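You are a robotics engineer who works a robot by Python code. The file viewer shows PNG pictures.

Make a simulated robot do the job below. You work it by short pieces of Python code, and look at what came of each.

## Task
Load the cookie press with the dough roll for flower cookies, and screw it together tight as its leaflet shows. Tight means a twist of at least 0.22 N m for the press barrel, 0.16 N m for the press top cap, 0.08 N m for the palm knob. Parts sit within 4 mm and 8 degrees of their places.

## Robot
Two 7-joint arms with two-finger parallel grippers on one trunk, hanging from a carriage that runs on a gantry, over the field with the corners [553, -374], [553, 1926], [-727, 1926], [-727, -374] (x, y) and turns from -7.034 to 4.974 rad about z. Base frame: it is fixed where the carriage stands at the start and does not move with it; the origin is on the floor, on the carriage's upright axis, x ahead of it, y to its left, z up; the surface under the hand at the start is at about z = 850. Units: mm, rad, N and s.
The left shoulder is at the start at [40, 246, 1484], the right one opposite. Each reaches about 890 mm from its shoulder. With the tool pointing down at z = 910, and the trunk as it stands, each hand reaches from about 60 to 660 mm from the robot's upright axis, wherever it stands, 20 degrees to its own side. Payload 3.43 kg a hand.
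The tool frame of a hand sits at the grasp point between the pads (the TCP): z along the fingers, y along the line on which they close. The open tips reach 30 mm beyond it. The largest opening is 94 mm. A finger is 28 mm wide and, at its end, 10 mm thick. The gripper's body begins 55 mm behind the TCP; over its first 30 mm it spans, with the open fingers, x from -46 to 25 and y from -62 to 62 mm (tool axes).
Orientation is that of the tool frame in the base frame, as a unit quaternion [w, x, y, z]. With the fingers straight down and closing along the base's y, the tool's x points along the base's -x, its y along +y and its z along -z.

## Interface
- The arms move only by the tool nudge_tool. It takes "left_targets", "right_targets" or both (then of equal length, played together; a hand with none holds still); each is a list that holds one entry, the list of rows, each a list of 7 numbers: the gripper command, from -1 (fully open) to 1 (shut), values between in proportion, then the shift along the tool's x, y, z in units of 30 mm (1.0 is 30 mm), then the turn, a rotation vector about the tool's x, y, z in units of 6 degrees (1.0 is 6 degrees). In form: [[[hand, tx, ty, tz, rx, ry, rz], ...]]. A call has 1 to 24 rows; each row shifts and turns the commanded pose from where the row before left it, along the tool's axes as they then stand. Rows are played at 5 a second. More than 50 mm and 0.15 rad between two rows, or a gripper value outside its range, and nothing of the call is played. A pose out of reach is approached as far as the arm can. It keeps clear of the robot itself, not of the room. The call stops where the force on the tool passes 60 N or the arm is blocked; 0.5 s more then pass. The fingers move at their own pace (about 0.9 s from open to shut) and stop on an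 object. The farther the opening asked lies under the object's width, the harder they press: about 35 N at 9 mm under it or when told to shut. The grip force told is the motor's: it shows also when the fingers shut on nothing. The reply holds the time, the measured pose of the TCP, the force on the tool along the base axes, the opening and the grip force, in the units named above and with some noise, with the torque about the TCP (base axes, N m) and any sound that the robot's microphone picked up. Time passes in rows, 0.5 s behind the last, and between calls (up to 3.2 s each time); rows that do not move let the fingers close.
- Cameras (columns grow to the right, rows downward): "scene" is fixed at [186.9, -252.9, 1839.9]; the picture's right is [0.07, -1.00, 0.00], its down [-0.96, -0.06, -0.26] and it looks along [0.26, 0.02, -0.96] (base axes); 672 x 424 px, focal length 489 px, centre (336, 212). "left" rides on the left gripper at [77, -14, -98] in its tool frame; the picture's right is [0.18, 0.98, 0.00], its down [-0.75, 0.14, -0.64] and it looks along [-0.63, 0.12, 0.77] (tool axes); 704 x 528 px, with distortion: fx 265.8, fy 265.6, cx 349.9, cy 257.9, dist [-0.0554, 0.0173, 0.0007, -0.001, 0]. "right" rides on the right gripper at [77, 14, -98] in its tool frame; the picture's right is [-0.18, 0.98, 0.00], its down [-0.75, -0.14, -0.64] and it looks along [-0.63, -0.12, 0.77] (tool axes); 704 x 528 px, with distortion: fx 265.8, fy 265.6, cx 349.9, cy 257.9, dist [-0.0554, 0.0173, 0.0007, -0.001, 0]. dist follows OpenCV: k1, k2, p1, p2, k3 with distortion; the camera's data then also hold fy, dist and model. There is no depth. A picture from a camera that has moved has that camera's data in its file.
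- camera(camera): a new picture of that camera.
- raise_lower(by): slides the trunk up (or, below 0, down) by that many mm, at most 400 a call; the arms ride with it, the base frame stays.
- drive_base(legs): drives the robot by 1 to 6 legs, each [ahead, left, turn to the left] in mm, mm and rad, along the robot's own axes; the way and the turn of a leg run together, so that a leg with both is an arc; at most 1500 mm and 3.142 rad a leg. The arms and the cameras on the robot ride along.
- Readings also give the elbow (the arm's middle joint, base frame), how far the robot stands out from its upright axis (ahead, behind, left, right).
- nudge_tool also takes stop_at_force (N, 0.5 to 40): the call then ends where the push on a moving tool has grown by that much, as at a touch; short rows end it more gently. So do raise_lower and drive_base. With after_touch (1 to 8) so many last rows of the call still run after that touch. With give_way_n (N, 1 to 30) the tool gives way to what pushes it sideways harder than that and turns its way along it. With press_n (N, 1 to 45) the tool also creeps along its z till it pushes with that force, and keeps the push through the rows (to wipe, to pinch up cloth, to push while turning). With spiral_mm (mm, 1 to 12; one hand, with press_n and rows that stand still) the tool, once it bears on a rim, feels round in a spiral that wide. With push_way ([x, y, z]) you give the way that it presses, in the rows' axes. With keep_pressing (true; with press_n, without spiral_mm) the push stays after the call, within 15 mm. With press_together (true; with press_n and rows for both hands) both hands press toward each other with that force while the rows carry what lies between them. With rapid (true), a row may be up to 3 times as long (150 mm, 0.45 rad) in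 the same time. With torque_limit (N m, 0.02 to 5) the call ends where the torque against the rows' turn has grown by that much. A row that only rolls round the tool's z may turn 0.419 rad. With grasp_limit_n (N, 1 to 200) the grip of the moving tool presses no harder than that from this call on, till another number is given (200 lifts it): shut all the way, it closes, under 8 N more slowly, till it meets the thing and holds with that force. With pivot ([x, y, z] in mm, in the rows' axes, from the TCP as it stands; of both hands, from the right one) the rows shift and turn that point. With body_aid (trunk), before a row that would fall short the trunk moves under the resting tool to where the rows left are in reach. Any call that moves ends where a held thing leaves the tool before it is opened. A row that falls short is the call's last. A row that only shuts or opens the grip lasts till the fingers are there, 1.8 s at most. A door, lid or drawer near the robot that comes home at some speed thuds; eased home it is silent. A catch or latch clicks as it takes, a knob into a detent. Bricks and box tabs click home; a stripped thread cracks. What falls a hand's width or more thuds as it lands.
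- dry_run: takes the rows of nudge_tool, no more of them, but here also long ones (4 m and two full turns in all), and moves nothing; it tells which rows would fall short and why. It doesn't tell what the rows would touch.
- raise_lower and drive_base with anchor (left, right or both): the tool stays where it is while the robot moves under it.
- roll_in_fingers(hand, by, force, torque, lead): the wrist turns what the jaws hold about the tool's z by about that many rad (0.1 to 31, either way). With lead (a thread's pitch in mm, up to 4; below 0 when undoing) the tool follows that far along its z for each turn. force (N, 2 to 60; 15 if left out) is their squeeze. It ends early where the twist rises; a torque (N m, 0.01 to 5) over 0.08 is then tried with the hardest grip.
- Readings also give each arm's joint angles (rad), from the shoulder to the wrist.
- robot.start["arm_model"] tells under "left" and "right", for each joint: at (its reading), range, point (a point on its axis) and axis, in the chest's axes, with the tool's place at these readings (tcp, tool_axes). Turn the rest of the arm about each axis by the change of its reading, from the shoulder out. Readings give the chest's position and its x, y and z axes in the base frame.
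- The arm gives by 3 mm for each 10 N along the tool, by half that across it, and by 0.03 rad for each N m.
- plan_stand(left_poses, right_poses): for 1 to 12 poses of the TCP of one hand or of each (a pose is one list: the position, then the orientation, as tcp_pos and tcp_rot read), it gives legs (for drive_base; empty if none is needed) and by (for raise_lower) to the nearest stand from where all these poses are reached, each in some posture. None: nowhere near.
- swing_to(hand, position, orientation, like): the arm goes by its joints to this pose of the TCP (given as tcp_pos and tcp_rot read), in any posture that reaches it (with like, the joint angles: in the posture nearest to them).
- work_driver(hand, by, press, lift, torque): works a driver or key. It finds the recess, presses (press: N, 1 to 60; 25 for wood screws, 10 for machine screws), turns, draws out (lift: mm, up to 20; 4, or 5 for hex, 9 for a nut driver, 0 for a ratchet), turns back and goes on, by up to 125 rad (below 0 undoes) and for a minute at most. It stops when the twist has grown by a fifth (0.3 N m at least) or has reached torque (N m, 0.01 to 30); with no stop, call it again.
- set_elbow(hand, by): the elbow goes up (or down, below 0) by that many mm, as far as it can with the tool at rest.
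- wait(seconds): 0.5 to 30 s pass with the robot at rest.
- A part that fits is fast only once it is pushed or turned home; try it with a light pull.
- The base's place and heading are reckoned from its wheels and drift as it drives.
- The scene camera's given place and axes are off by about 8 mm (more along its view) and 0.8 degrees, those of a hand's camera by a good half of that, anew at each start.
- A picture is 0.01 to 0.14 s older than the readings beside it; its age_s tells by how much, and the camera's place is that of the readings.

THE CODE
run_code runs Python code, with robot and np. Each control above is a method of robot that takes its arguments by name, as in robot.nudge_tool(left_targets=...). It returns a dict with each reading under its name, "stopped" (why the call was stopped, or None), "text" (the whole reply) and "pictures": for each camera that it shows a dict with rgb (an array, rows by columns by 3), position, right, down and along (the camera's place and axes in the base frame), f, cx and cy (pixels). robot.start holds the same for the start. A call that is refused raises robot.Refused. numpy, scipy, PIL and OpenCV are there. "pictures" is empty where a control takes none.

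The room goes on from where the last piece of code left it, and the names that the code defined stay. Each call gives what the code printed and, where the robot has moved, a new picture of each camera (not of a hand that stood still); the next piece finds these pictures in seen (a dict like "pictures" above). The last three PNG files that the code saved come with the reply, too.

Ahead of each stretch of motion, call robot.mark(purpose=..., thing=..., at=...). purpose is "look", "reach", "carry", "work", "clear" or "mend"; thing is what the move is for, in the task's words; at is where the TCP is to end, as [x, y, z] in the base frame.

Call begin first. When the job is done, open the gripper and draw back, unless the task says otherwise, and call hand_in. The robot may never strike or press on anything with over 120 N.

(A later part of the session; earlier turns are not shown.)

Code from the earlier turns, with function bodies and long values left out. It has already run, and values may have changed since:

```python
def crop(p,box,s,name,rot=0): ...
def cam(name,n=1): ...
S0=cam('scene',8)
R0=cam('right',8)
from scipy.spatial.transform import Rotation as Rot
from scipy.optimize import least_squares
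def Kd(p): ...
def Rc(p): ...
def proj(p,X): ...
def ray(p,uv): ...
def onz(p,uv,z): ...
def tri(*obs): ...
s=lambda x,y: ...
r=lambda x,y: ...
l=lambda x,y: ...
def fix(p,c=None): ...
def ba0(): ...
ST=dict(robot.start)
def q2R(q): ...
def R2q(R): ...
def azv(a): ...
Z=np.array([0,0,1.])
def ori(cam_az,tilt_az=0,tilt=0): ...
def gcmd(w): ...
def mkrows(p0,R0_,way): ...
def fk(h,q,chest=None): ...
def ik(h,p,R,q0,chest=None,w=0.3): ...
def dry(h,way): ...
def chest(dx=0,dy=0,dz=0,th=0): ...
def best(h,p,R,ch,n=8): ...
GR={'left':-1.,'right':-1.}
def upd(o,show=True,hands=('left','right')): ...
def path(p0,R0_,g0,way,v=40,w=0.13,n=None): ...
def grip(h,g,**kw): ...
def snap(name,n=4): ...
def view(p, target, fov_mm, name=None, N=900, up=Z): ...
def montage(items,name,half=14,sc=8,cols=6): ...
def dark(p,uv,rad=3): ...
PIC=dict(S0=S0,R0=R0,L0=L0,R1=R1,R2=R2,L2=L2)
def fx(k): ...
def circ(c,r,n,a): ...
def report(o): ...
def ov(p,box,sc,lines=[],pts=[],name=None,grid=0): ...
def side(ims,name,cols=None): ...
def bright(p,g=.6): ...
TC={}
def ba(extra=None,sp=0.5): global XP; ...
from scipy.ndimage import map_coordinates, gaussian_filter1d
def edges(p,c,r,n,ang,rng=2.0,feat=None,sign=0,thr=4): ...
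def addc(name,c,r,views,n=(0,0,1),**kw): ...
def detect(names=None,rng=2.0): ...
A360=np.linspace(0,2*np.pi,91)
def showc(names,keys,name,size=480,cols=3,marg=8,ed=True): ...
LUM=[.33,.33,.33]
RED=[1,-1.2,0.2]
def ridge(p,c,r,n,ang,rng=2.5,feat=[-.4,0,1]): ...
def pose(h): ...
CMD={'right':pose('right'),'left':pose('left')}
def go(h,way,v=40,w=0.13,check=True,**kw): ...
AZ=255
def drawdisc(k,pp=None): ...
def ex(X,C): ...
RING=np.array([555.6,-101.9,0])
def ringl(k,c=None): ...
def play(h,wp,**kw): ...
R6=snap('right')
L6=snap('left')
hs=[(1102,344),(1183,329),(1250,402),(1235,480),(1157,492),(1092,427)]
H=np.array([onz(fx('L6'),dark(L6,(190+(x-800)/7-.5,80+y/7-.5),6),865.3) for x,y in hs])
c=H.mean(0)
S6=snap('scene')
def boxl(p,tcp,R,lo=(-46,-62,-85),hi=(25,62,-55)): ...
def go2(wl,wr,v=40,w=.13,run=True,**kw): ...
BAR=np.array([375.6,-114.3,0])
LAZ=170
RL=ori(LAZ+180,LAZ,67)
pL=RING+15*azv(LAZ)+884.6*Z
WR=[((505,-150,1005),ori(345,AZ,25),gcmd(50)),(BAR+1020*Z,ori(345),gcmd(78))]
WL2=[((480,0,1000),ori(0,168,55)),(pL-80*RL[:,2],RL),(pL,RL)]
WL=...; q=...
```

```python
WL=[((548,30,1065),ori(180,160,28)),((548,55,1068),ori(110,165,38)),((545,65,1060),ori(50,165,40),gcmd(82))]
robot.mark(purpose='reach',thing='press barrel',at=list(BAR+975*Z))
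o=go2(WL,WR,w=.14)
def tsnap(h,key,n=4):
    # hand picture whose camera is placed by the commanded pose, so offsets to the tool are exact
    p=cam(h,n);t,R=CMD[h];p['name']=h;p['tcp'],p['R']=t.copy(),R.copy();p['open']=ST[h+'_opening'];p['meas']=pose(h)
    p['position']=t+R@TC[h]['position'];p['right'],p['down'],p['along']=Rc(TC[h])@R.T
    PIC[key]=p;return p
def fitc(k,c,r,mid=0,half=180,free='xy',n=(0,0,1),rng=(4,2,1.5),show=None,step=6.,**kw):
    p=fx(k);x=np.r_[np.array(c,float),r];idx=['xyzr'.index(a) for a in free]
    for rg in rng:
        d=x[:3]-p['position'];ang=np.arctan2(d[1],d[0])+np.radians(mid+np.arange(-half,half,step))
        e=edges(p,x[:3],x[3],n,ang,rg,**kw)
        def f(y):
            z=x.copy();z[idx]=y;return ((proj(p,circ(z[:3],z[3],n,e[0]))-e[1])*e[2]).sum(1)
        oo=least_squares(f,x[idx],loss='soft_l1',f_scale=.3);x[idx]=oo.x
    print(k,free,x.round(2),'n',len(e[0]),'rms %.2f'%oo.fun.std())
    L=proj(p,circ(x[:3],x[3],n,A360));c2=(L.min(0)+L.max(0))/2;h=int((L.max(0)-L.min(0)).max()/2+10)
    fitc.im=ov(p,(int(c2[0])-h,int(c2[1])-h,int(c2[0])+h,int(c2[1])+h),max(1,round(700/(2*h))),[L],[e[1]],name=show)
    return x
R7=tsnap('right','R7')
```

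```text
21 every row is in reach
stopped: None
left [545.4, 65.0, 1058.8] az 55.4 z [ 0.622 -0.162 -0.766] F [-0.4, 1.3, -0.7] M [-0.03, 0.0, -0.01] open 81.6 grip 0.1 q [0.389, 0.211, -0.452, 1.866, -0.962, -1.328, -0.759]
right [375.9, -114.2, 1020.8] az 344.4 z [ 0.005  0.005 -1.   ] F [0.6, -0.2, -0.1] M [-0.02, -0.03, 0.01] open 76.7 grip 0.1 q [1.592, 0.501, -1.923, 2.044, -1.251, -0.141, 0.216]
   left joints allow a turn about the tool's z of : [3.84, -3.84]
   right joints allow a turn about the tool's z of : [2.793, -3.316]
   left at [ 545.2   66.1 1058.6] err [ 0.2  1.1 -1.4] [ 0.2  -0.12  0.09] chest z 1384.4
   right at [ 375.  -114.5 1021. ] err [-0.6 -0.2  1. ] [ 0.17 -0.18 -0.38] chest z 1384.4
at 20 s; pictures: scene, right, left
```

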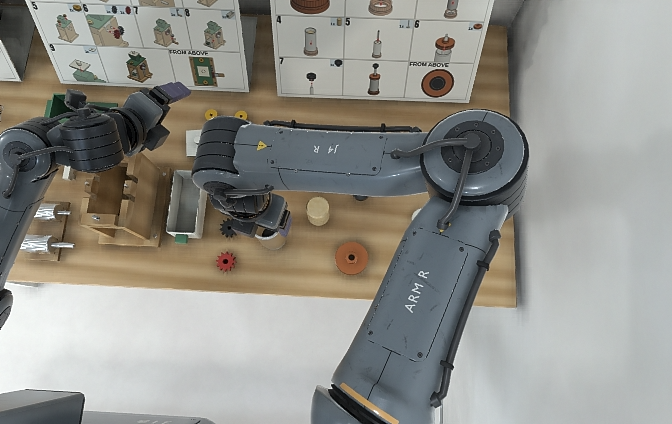

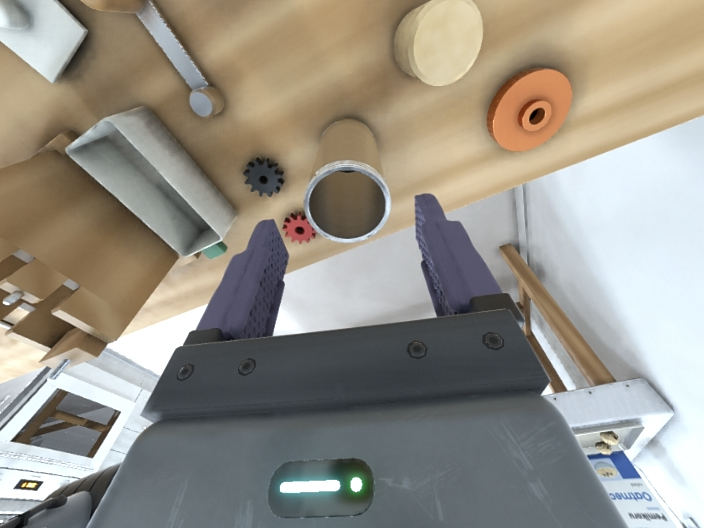

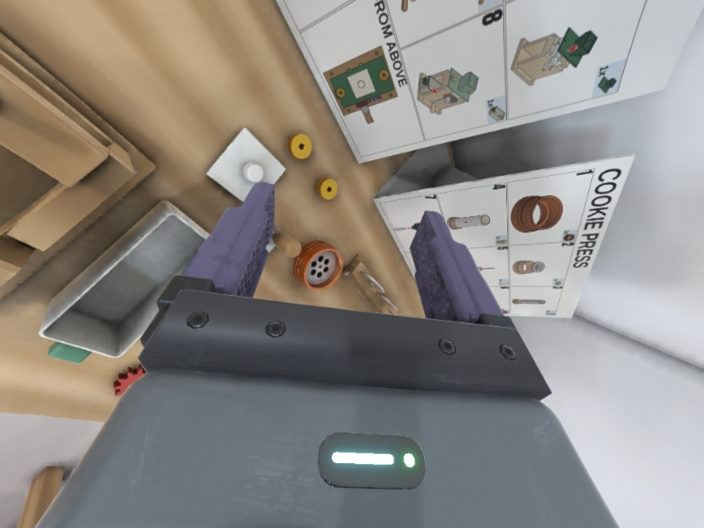

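```python
L7=tsnap('left','L7')
x=fitc('R7',BAR+970*Z,24.3,feat=[0,0,1],sign=1,free='xyr');i1=fitc.im
x=fitc('R7',BAR+970*Z,27.5,half=100,feat=[-.5,0,1],sign=-1,free='xyr');i2=fitc.im
x=fitc('R7',(338.5,-276.5,874),6.5,feat=LUM,sign=1,free='xyr')
x=fitc('L7',RING+875*Z,33.2,half=80,feat=RED,sign=-1,free='xy')
print([(n,proj(fx('L7'),XP[n])[0],dark(L7,proj(fx('L7'),XP[n])[0],5)) for n in('y1','y2')])
side([i1,i2],'a.png')
v=view(fx('L7'),(790,-310,1030),450,'b.png')
v=view(fx('R3'),(375.6,-114.3,960),80,'c.png',800)
```

```text
R7 xyr [ 377.55 -115.61  970.     23.91] n 60 rms 0.24
R7 xyr [ 377.17 -115.45  970.     26.99] n 33 rms 0.26
R7 xyr [ 340.43 -276.74  874.      6.45] n 60 rms 0.13
L7 xy [ 556.33 -104.48  875.     33.2 ] n 27 rms 0.14
[('y1', array([327.799, 188.594]), array([328.861, 188.876])), ('y2', array([300.148, 145.92 ]), array([300.973, 146.007]))]
at 20 s; pictures: a.png, b.png, c.png
```

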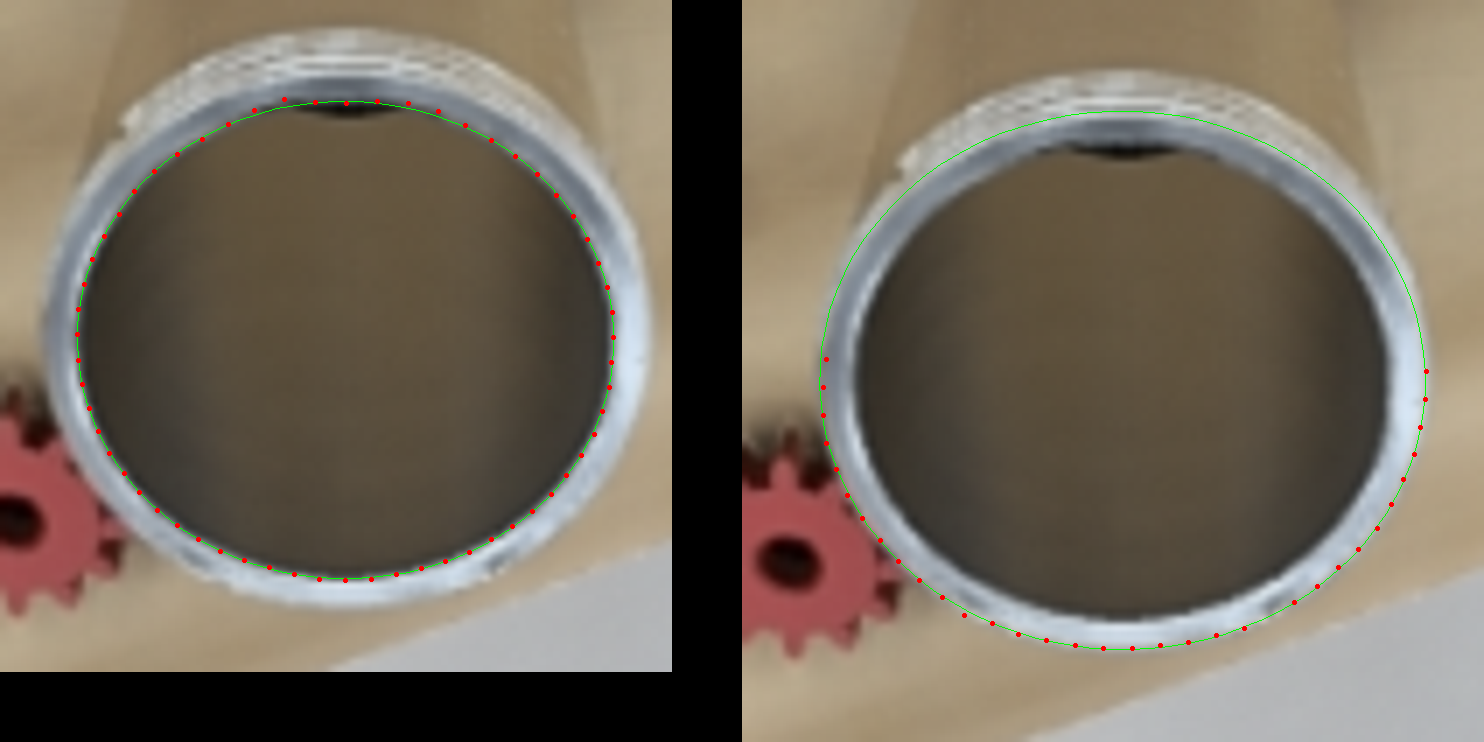

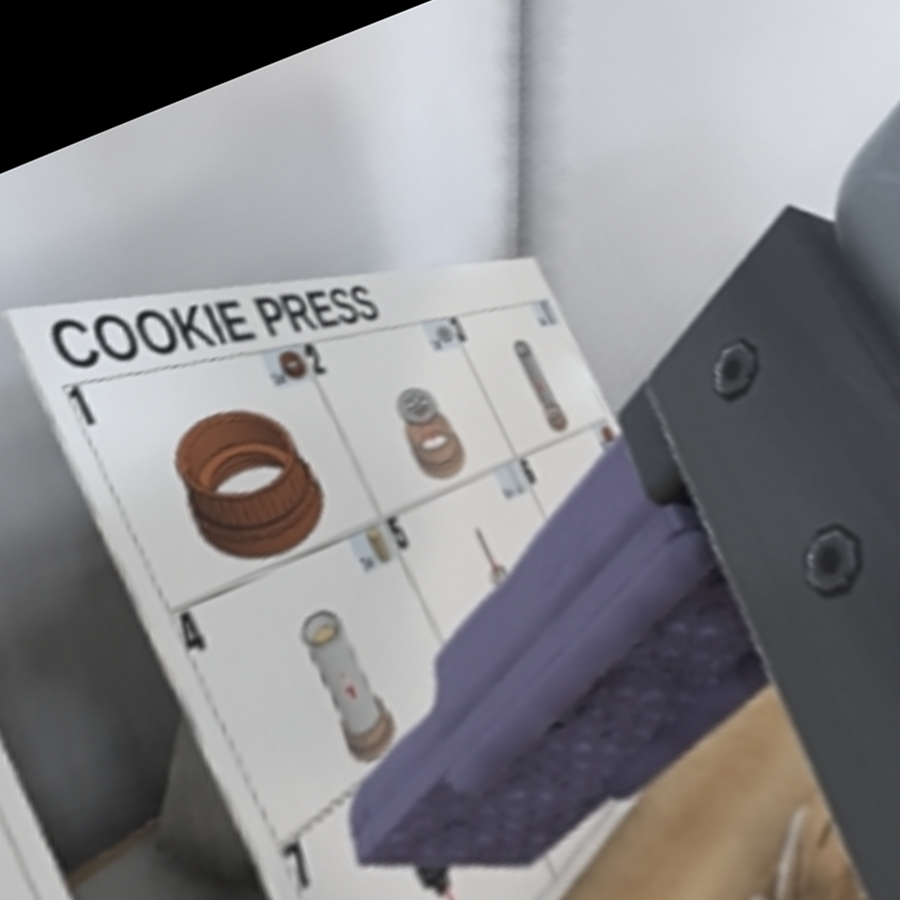

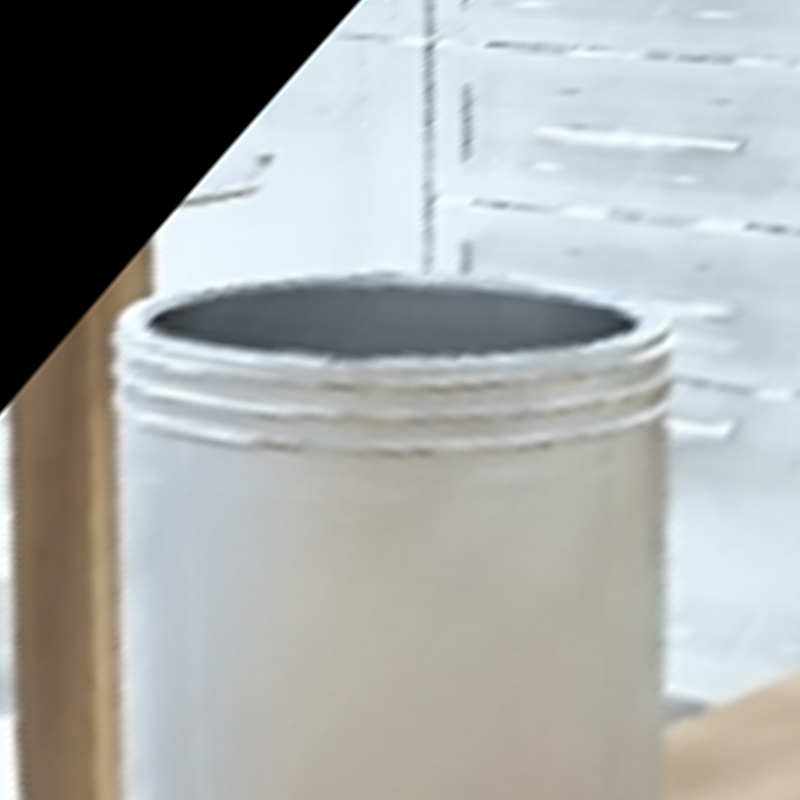

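```python
o=go('right',[((376.8,-115.2,973),ori(345))],v=20)
o=grip('right',1)
R8=tsnap('right','R8')
x=fitc('R8',(376.8,-115.2,969),24.1,mid=180,half=60,feat=[0,0,1],sign=1,free='xy',show='a.png')
```

```text
stopped: None
right [376.2, -112.9, 974.4] az 344.5 z [ 0.005  0.005 -1.   ] F [-0.5, -0.6, 0.4] M [0.01, -0.01, -0.03] open 76.7 grip 0.0 q [1.501, 0.48, -1.969, 1.958, -1.187, -0.22, 0.147]
   right joints allow a turn about the tool's z of : [2.793, -3.316]
   at [ 376.7 -113.8  974.6] err [-0.1  1.4  1.6] [ 0.21 -0.15 -0.36] chest z 1384.5
stopped: None
right [377.6, -113.7, 974.7] az 344.6 z [-0.004  0.003 -1.   ] F [0.3, -0.1, 0.6] M [-0.01, 0.04, -0.01] open 54.6 grip 35.3 q [1.501, 0.478, -1.967, 1.95, -1.19, -0.208, 0.141]
   left_mean force : [0.0, -0.07, -0.11]
   right_mean force : [-0.24, -0.19, 0.15]
   right joints allow a turn about the tool's z of : [2.793, -3.316]
R8 xy [ 377.65 -115.92  969.     24.1 ] n 20 rms 0.47
at 23 s; pictures: scene, right, a.png
```

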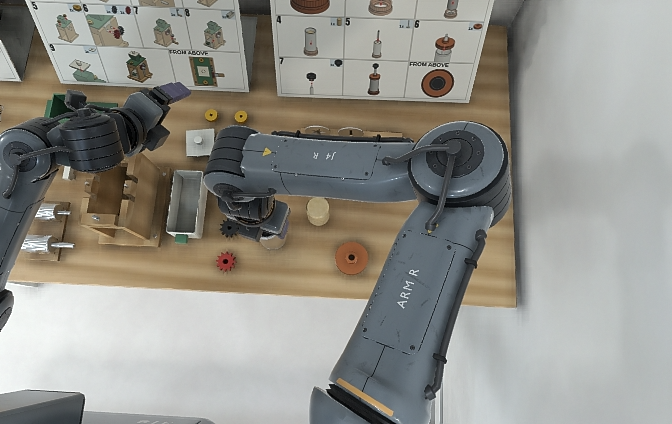

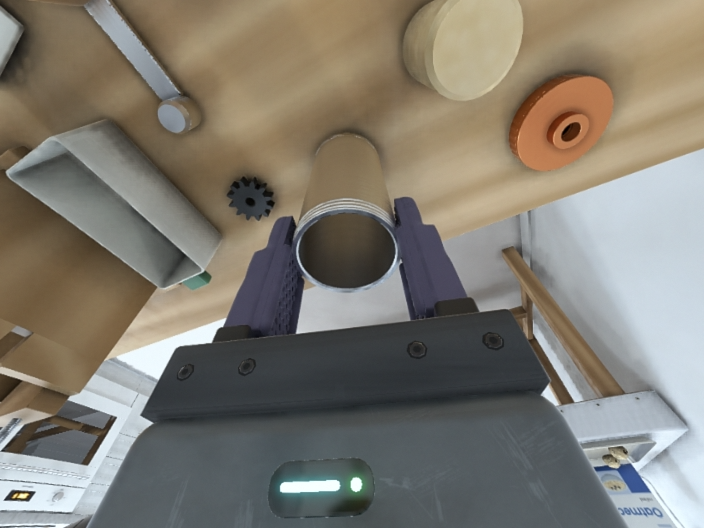

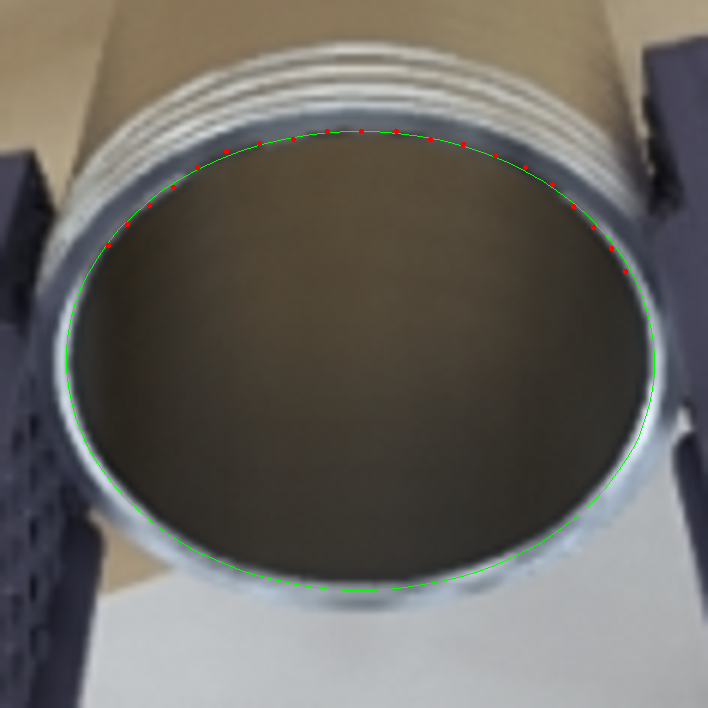

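```python
CMD['right']=(CMD['right'][0]+[.3,1.0,1.1],CMD['right'][1])
def play2(WP,run=True,**kw):
    n=max(len(w_) for w_ in WP.values())
    WP={h:w_+[w_[-1]]*(n-len(w_)) for h,w_ in WP.items()}
    a={h+'_targets':[mkrows(*CMD[h],WP[h])] for h in WP};assert n<=24,n
    t=robot.dry_run(**a)['text'];print(n,t)
    if not run: return
    assert 'every row' in t
    o=robot.nudge_tool(**a,**kw);upd(o)
    for h in WP:
        wp=WP[h];GR[h]=wp[-1][2];m=pose(h)
        CMD[h]=m if (o.get('stopped') or np.linalg.norm(m[0]-wp[-1][0])>4) else wp[-1][:2]
        print('  ',h,'at',m[0].round(1),'err',(m[0]-wp[-1][0]).round(1),np.degrees(Rot.from_matrix(m[1]@wp[-1][1].T).as_rotvec()).round(2),'chest z',ST['chest position'][2],'elbow',ST[h+'_elbow'])
    return o
RING=np.array([556.,-103.4,0]);pL=RING+15*azv(LAZ)+884.6*Z
robot.mark(purpose='carry',thing='press barrel',at=list(RING+990*Z))
p0=CMD['right'][0]
WP={'right':path(*CMD['right'],1,[(p0+[0,0,25],ori(345)),((460,-108,1028),ori(352)),(RING+1028*Z,ori(360))],v=35),
    'left':path(*CMD['left'],GR['left'],[((480,5,1000),ori(0,168,55)),(pL-85*RL[:,2]+8*Z,RL),(pL-35*RL[:,2],RL)],v=32)}
o=play2(WP)
R9=tsnap('right','R9');L9=tsnap('left','L9')
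```

```text
14 every row is in reach
stopped: None
left [510.9, -95.2, 898.1] az 349.6 z [ 0.907 -0.157 -0.391] F [0.6, -0.6, -0.3] M [-0.02, -0.05, -0.03] open 81.6 grip 0.0 q [1.161, -0.099, -2.368, 1.302, 0.143, -1.258, -0.981]
right [557.3, -103.3, 1027.7] az 359.4 z [ 0.004  0.004 -1.   ] F [-0.2, -0.7, -1.1] M [0.02, -0.02, -0.01] open 54.6 grip 34.8 q [1.625, 0.265, -1.97, 1.299, -1.206, 0.152, -0.51]
   left joints allow a turn about the tool's z of : [2.967, -5.061]
   right joints allow a turn about the tool's z of : [3.665, -2.793]
   right at [ 556.6 -103.9 1027.4] err [ 0.6 -0.5 -0.6] [ 0.26 -0.12 -0.49] chest z 1382.7 elbow [374.1, -307.4, 1390.4]
   left at [510.7 -94.3 898.9] err [1.2 0.9 0.7] [0.14 0.01 0.03] chest z 1382.7 elbow [339.9, 190.0, 1229.5]
at 26 s; pictures: scene, right, left
```

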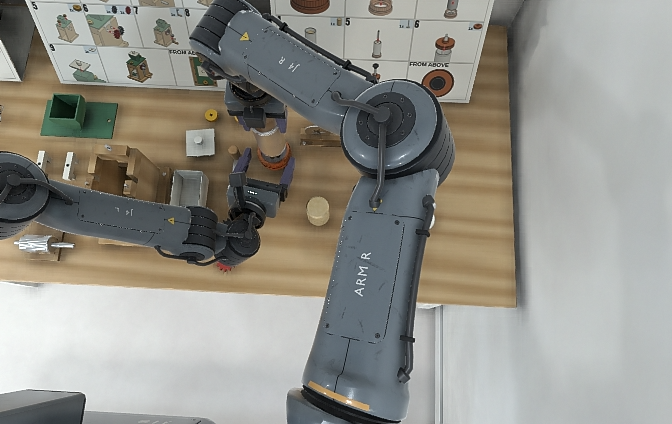

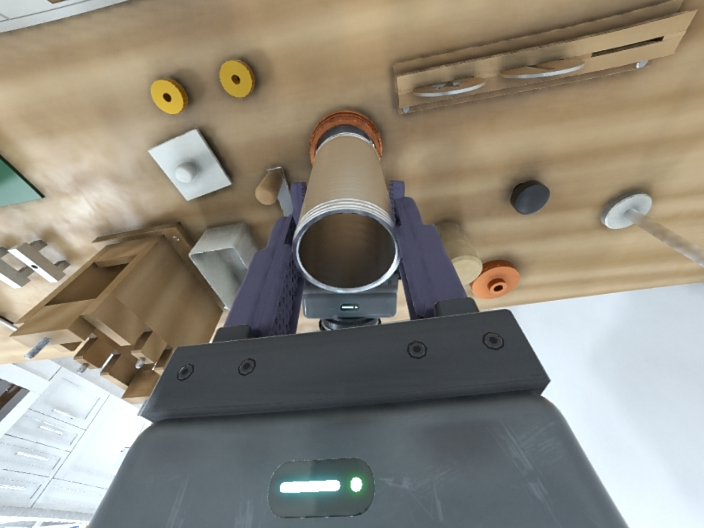

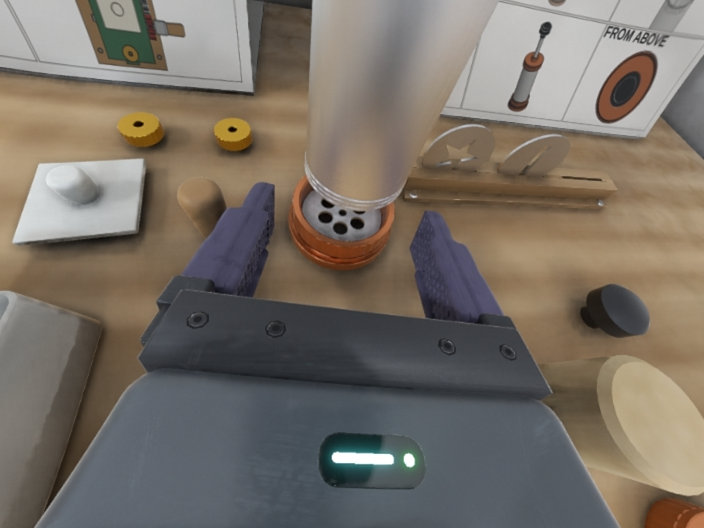

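```python
x=fitc('L9',RING+849*Z,35.25,mid=180,half=75,feat=RED,sign=-1,free='xy');i1=fitc.im
x=fitc('L9',RING+875*Z,28.3,mid=180,half=75,feat=RED,sign=1,free='xy');i2=fitc.im
x=fitc('R9',RING+849*Z,35.25,mid=180,half=75,feat=RED,sign=-1,free='xy')
for k in('L9','R9'): print([(n,proj(fx(k),XP[n])[0],dark(PIC[k],proj(fx(k),XP[n])[0],7)) for n in('y1','y2')])
side([i1,i2],'a.png')
v=view(fx('L9'),(475,-289,865),70,'b.png',700)
```

```text
L9 xy [ 556.21 -101.8   849.     35.25] n 25 rms 0.34
L9 xy [ 556.69 -101.76  875.     28.3 ] n 25 rms 0.20
R9 xy [ 555.34 -101.98  849.     35.25] n 25 rms 0.40
[('y1', array([232.005, 130.403]), array([231.923, 129.086])), ('y2', array([138.406, 124.91 ]), array([137.994, 123.773]))]
[('y1', array([235.332,  77.58 ]), array([235.58 ,  78.678])), ('y2', array([165.941,  94.725]), array([166.801,  97.003]))]
at 26 s; pictures: a.png, b.png
```

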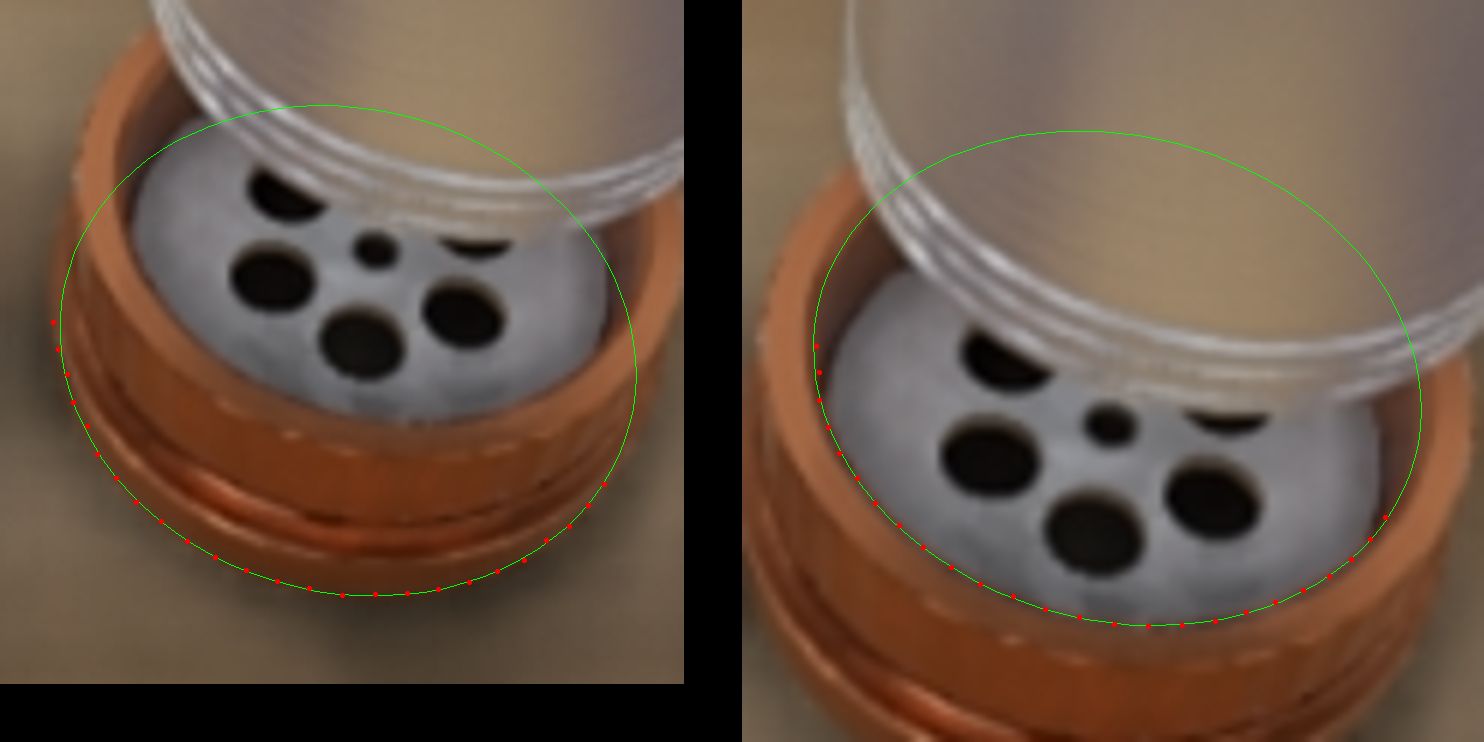

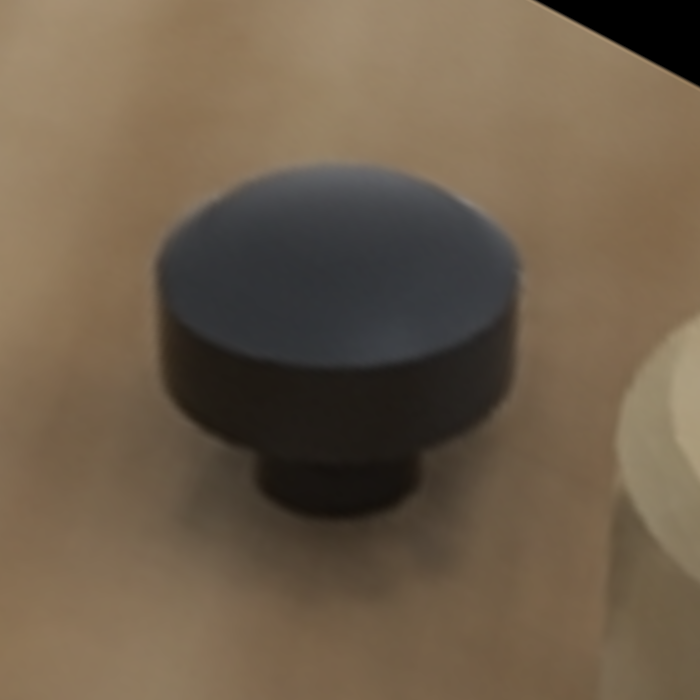

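```python
RING=np.array([556.,-101.9,0]);pL=RING+15.5*azv(LAZ)+884.*Z
robot.mark(purpose='reach',thing='press ring',at=list(pL))
o=go('left',[(pL,RL)],v=15)
o=grip('left',1)
R10=tsnap('right','R10');L10=tsnap('left','L10')
x=fitc('L10',RING+849*Z,35.25,mid=180,half=45,feat=RED,sign=-1,free='xy');i1=fitc.im
xr=fitc('L10',RING+875*Z,28.3,mid=180,half=60,feat=RED,sign=1,free='xy');i2=fitc.im
x=fitc('R10',RING+849*Z,35.25,mid=180,half=70,feat=RED,sign=-1,free='xy')
side([i1,i2],'a.png')
```

```text
stopped: None
left [541.8, -98.4, 882.3] az 349.8 z [ 0.906 -0.158 -0.392] F [-0.1, 0.5, 0.5] M [0.02, -0.01, 0.0] open 81.6 grip 0.1 q [1.098, -0.124, -2.349, 1.121, 0.168, -1.134, -1.025]
   left joints allow a turn about the tool's z of : [2.618, -4.014]
   at [542.4 -97.8 882.9] err [ 1.7  1.4 -1.1] [0.13 0.1  0.  ] chest z 1385.3
stopped: None
left [542.7, -100.0, 884.4] az 350.4 z [ 0.908 -0.158 -0.388] F [-0.1, 1.4, 3.9] M [-0.15, -0.01, -0.01] open 66.2 grip 34.7 q [1.1, -0.126, -2.353, 1.121, 0.173, -1.138, -1.023]
   left_mean force : [0.0, -0.08, 2.5]
   right_mean force : [-0.12, -0.24, -1.59]
   left joints allow a turn about the tool's z of : [2.618, -4.014]
L10 xy [ 555.28 -101.56  849.     35.25] n 9 rms 0.52
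L10 xy [ 555.67 -102.34  875.     28.3 ] n 20 rms 0.20
R10 xy [ 555.66 -102.44  849.     35.25] n 24 rms 0.39
at 28 s; pictures: scene, left, a.png
```

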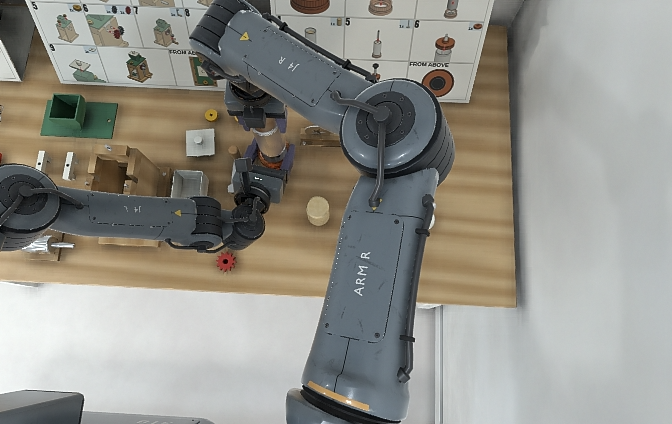

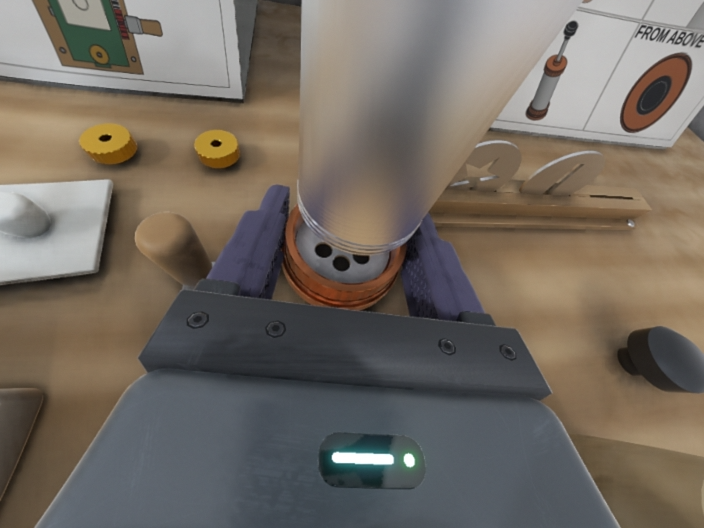

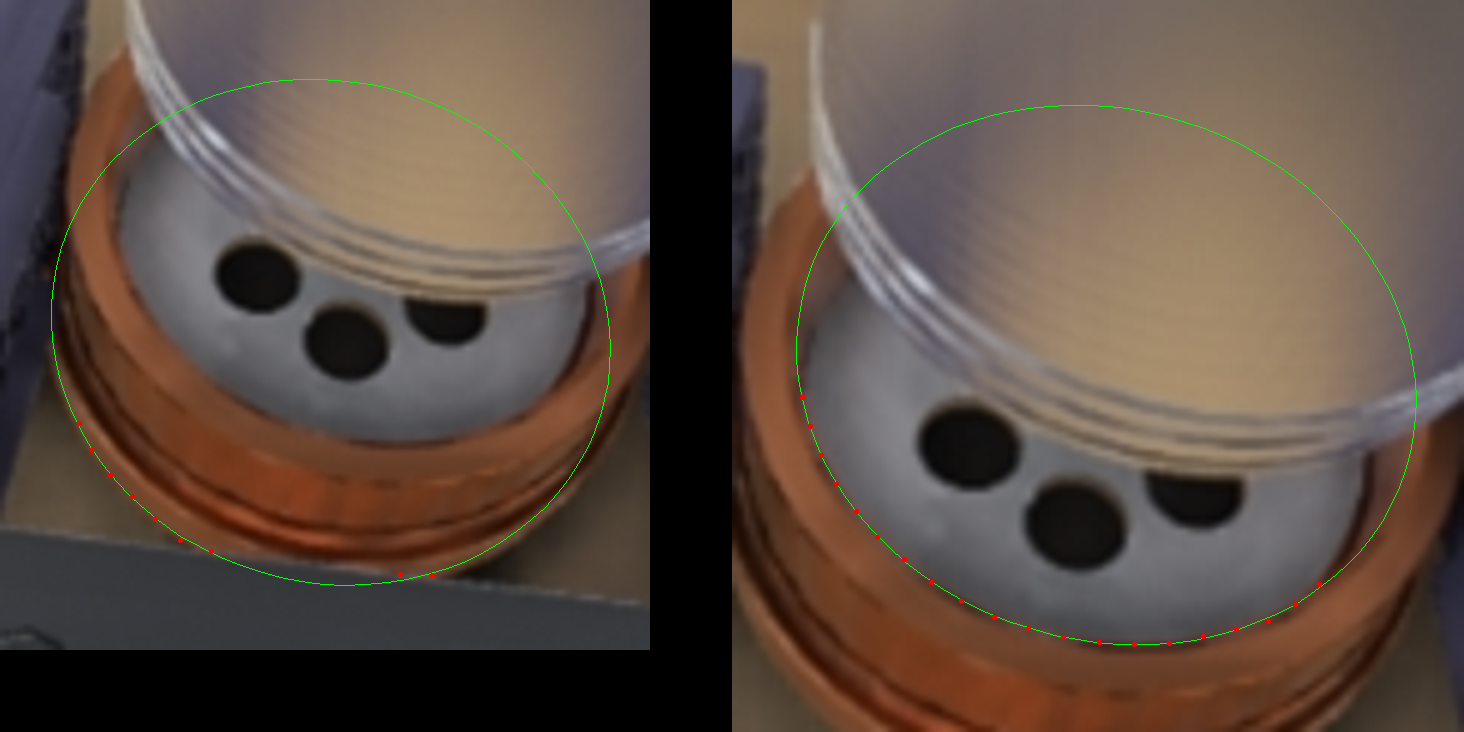

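```python
ims=[]
for zz in (902,904):
    xa=fitc('L10',(556,-103.4,zz),27.3,mid=180,half=70,feat=[-.5,0,1],sign=-1,free='xy',rng=(5,3,2));ims.append(fitc.im)
    xb=fitc('R10',(556,-103.4,zz),27.3,mid=180,half=70,feat=[0,.5,.5],sign=-1,free='xy');ims.append(fitc.im)
side(ims[2:],'a.png')
def silh(k,c,r,zs,rng=5,feat=None):
    # lateral offset (to the camera's left) and radius of an upright cylinder from its two outlines
    p=fx(k);out=[];pts=[];im=p['rgb'].astype(float)
    d=np.array(c[:2])-p['position'][:2];D=np.linalg.norm(d);a0=np.arctan2(d[1],d[0]);h=np.arcsin(r/D);Lt=np.sqrt(D*D-r*r)
    for z in zs:
        an=[]
        for sg in(1,-1):
            a=a0+sg*h+np.linspace(-rng,rng,161)/Lt;g=0
            for dz in(-2,-1,0,1,2):
                uv=proj(p,np.c_[p['position'][0]+Lt*np.cos(a),p['position'][1]+Lt*np.sin(a),np.full(len(a),z+dz)])
                g=g+np.stack([map_coordinates(im[...,i],[uv[:,1],uv[:,0]],order=1) for i in range(3)],-1)
            g=gaussian_filter1d(g,5,axis=0,order=1);g=np.linalg.norm(g,axis=1) if feat is None else np.abs(g@feat)
            an.append(a[g.argmax()]);pts.append(uv[g.argmax()])
        out.append((z,(np.mean(an)-a0)*D,D*np.sin((an[0]-an[1])/2)))
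    print(k,'view az %.1f D %.1f'%(np.degrees(a0),D),'\n',np.array(out).round(2).T);return np.array(pts)
pts=silh('L10',(556,-103.4),27.2,[918,930,945,960,970],3)
ov(L10,(250,0,600,330),3,pts=[pts],name='b.png')
```

```text
L10 xy [ 556.38 -103.37  902.     27.3 ] n 16 rms 0.69
R10 xy [ 556.55 -103.42  902.     27.3 ] n 22 rms 0.44
L10 xy [ 555.46 -103.02  904.     27.3 ] n 17 rms 0.58
R10 xy [ 557.02 -103.45  904.     27.3 ] n 23 rms 0.45
L10 view az -21.0 D 79.6 
 [[918.   930.   945.   960.   970.  ]
 [ -0.78  -0.02  -0.14  -0.3   -0.36]
 [ 26.62  27.44  27.44  27.48  27.5 ]]
at 28 s; pictures: a.png, b.png
```

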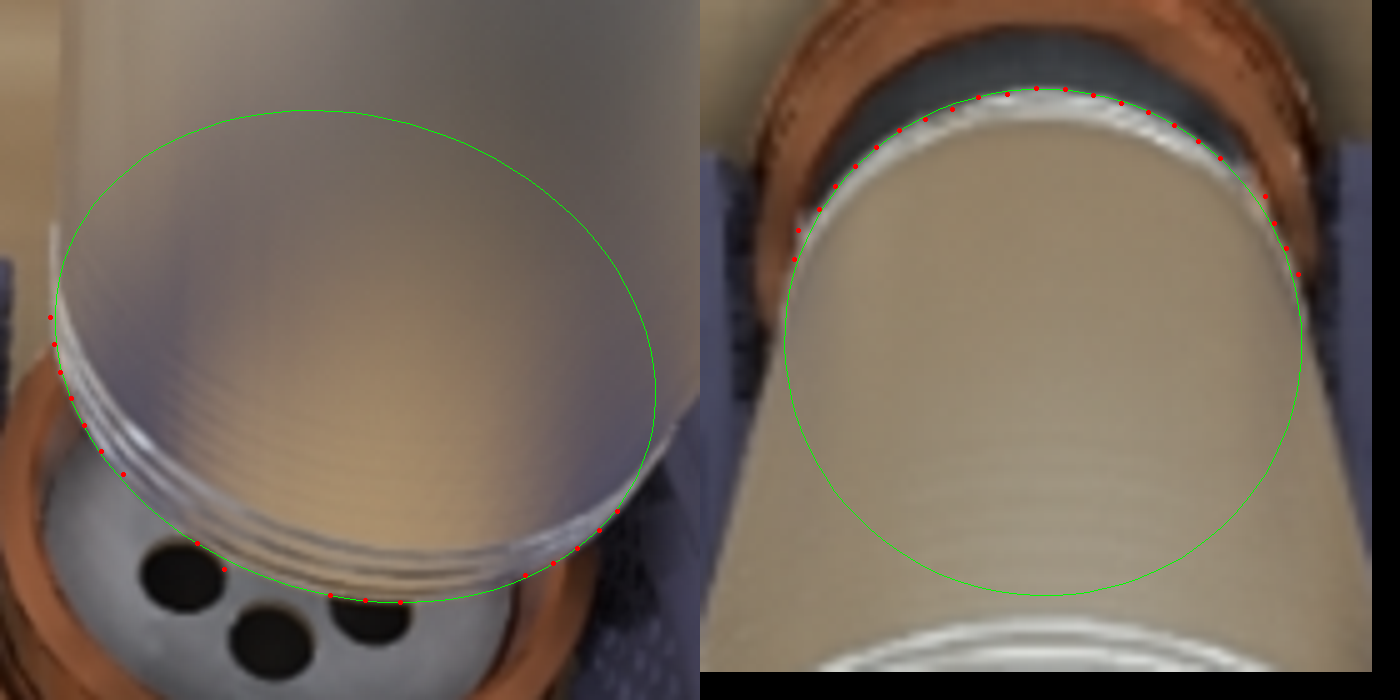

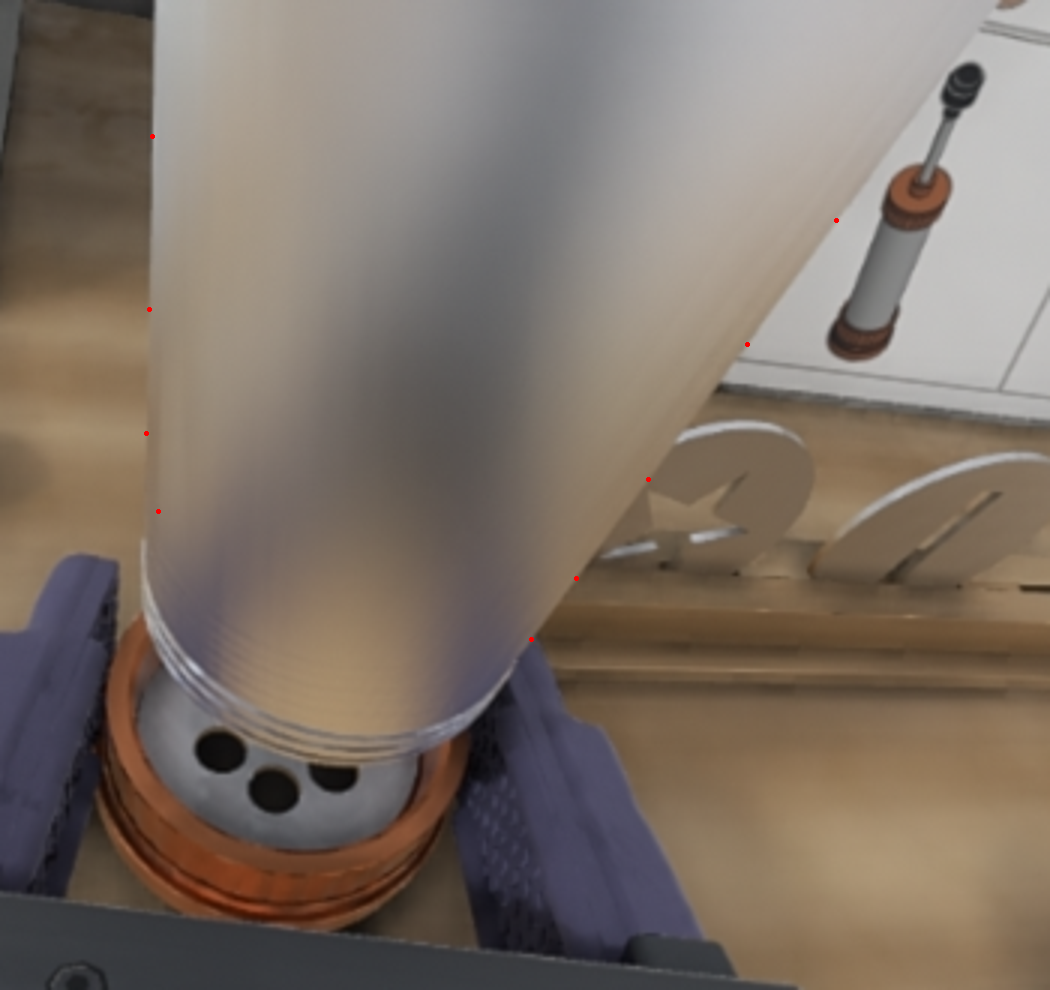

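```python
AX=np.array([555.5,-102.45,0])
robot.mark(purpose='carry',thing='press barrel',at=list(AX+992*Z))
Rr=ori(360)
wp=[(AX+z*Z,Rr,1) for z in (1023,1018,1013,1008,1004,1002,1000.5,999,997.5,996,994.5,993,991.5,990,988.5)]
o=play('right',wp,stop_at_force=4)
print(o['text'])
R11=tsnap('right','R11');L11=tsnap('left','L11')
ov(L11,(260,170,440,320),6,name='a.png')
```

```text
stopped: stopped in row 12 (right hand): the force on the tool changed by as much as was asked; the commanded pose now lies on the row's line, as far along as the tool got
right [555.9, -103.3, 996.1] az 359.5 z [ 0.     0.006 -1.   ] F [0.1, 0.3, 0.5] M [0.0, 0.1, 0.01] open 54.6 grip 35.1 q [1.564, 0.243, -1.991, 1.248, -1.161, 0.127, -0.529]
   right joints allow a turn about the tool's z of : [3.665, -2.793]
   stopped in row 12 (right hand) : the force on the tool changed by as much as was asked; the commanded pose now lies on the row's line, as far along as the tool got
   at [ 556.1 -102.7  996.7] err [ 0.6 -0.2  8.2] chest z 1385.2
time: 31.0
left_tcp_pos: [542.8, -100.3, 884.5]
left_tcp_rot: [0.048, 0.83, -0.072, 0.551]
left_ft_force: [0.7, -0.6, 0.4]
left_moment: [-0.02, -0.04, -0.03]
left_opening: 66.2
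left_grasp_force: 34.7
left_joint angles: [1.1, -0.126, -2.353, 1.121, 0.173, -1.138, -1.023]
left_elbow: [326.4, 183.1, 1214.3]
right_tcp_pos: [555.9, -103.3, 996.1]
right_tcp_rot: [-0.003, 1.0, -0.004, 0.0]
right_ft_force: [0.1, 0.3, 0.5]
right_moment: [0.0, 0.1, 0.01]
right_opening: 54.6
right_grasp_force: 35.1
right_joint angles: [1.564, 0.243, -1.991, 1.248, -1.161, 0.127, -0.529]
right_elbow: [378.0, -297.8, 1372.3]
right joints allow a turn about the tool's z of: [3.665, -2.793]
trunk travel left (down, up): [-538.0, 243.0]
robot x, y, heading: [3.2, -0.6, -0.0]
stands out: [660.0, 94.0, 310.0, 382.0]
chest position: [-0.1, -0.5, 1385.2]
chest axes: [[1.0, 0.0, 0.0], [0.0, 1.0, 0.0], [0.0, 0.0, 1.0]]
stopped in row 12 (right hand): the force on the tool changed by as much as was asked; the commanded pose now lies on the row's line, as far along as the tool got
at 31 s; pictures: scene, right, a.png
```

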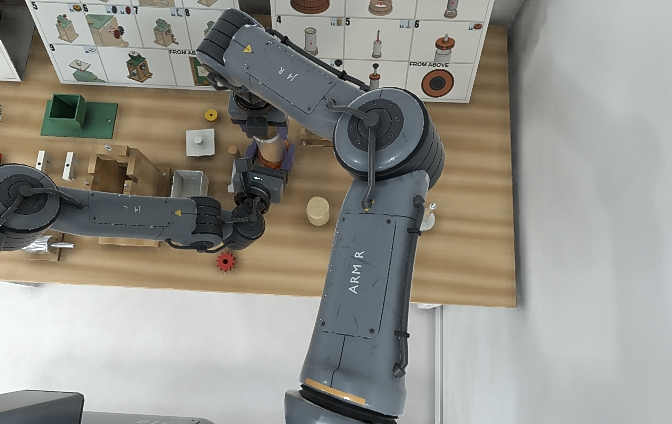

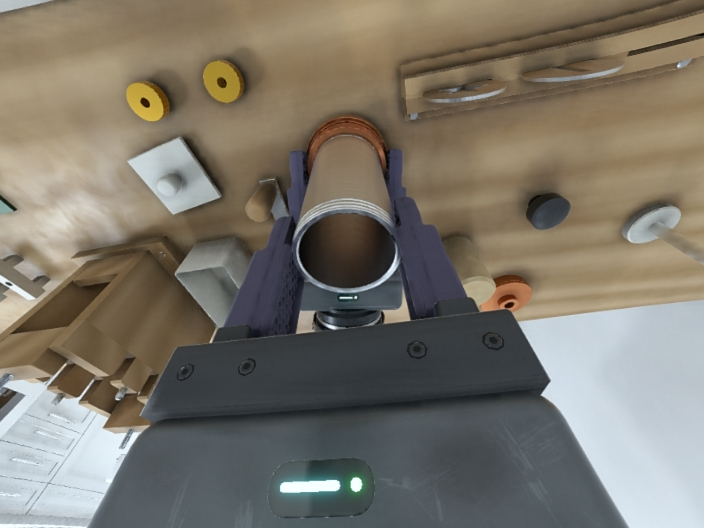

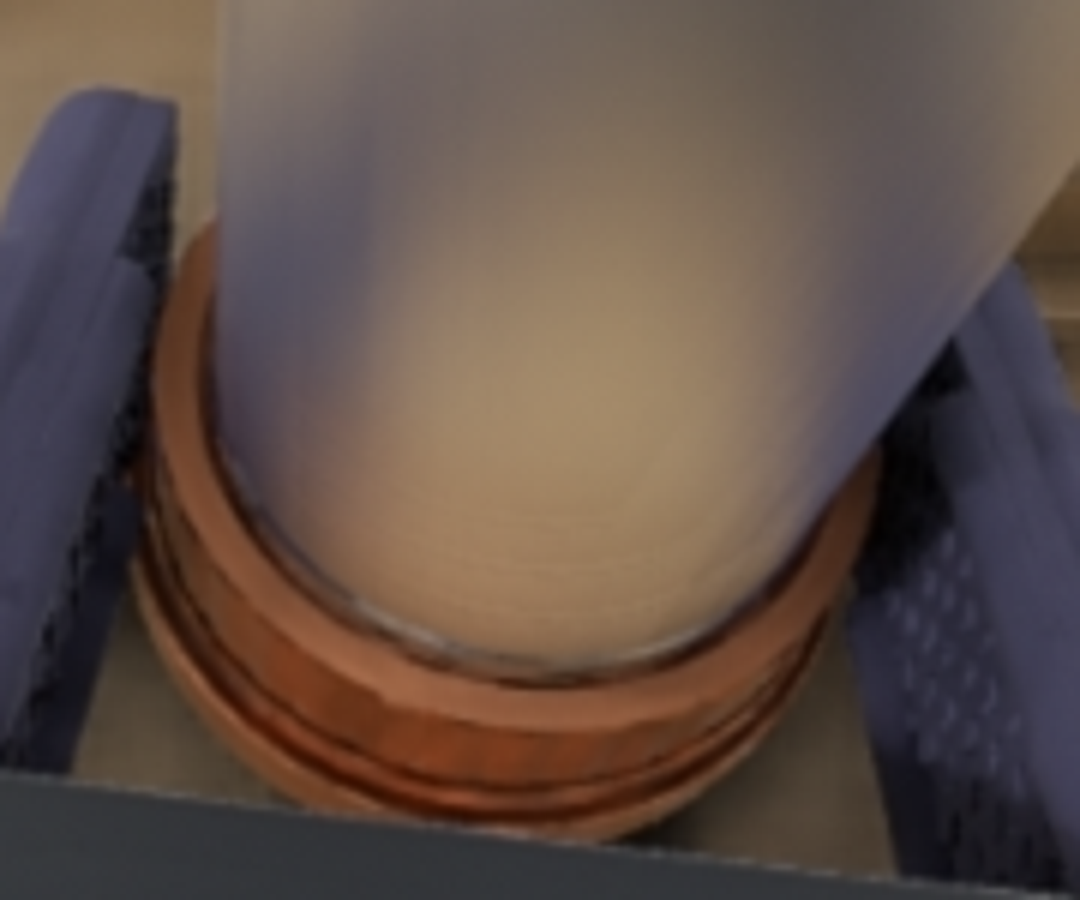

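```python
def turn(h,degs,g=1,**kw):
    rows=[[g,0,0,0,0,0,d/6.] for d in degs]
    t=robot.dry_run(**{h+'_targets':[rows]})['text'];assert 'every row' in t,t
    o=robot.nudge_tool(**{h+'_targets':[rows]},**kw);upd(o);CMD[h]=pose(h);GR[h]=g;print('   at',CMD[h][0].round(1))
    return o
robot.mark(purpose='work',thing='press barrel',at=list(AX+991*Z))
o=turn('right',[8]+[15]*11+[7],press_n=5,torque_limit=.2)
L12=tsnap('left','L12');R12=tsnap('right','R12')
ov(L12,(260,170,440,320),6,name='a.png')
```

```text
stopped: None
left [543.0, -100.4, 884.4] az 350.6 z [ 0.906 -0.164 -0.389] F [0.8, 0.7, -0.7] M [-0.14, 0.07, -0.03] open 66.2 grip 34.8 q [1.1, -0.124, -2.351, 1.122, 0.173, -1.133, -1.021]
right [556.8, -103.4, 994.5] az 179.4 z [ 0.004  0.002 -1.   ] F [-1.4, 0.0, 2.8] M [0.0, 0.02, 0.03] open 54.6 grip 35.1 q [1.272, 0.272, -1.44, 1.121, -1.484, -0.281, 2.398]
   right joints allow a turn about the tool's z of : [0.524, -5.934]
   at [ 556.9 -101.8  994.4]
at 34 s; pictures: scene, right, a.png
```

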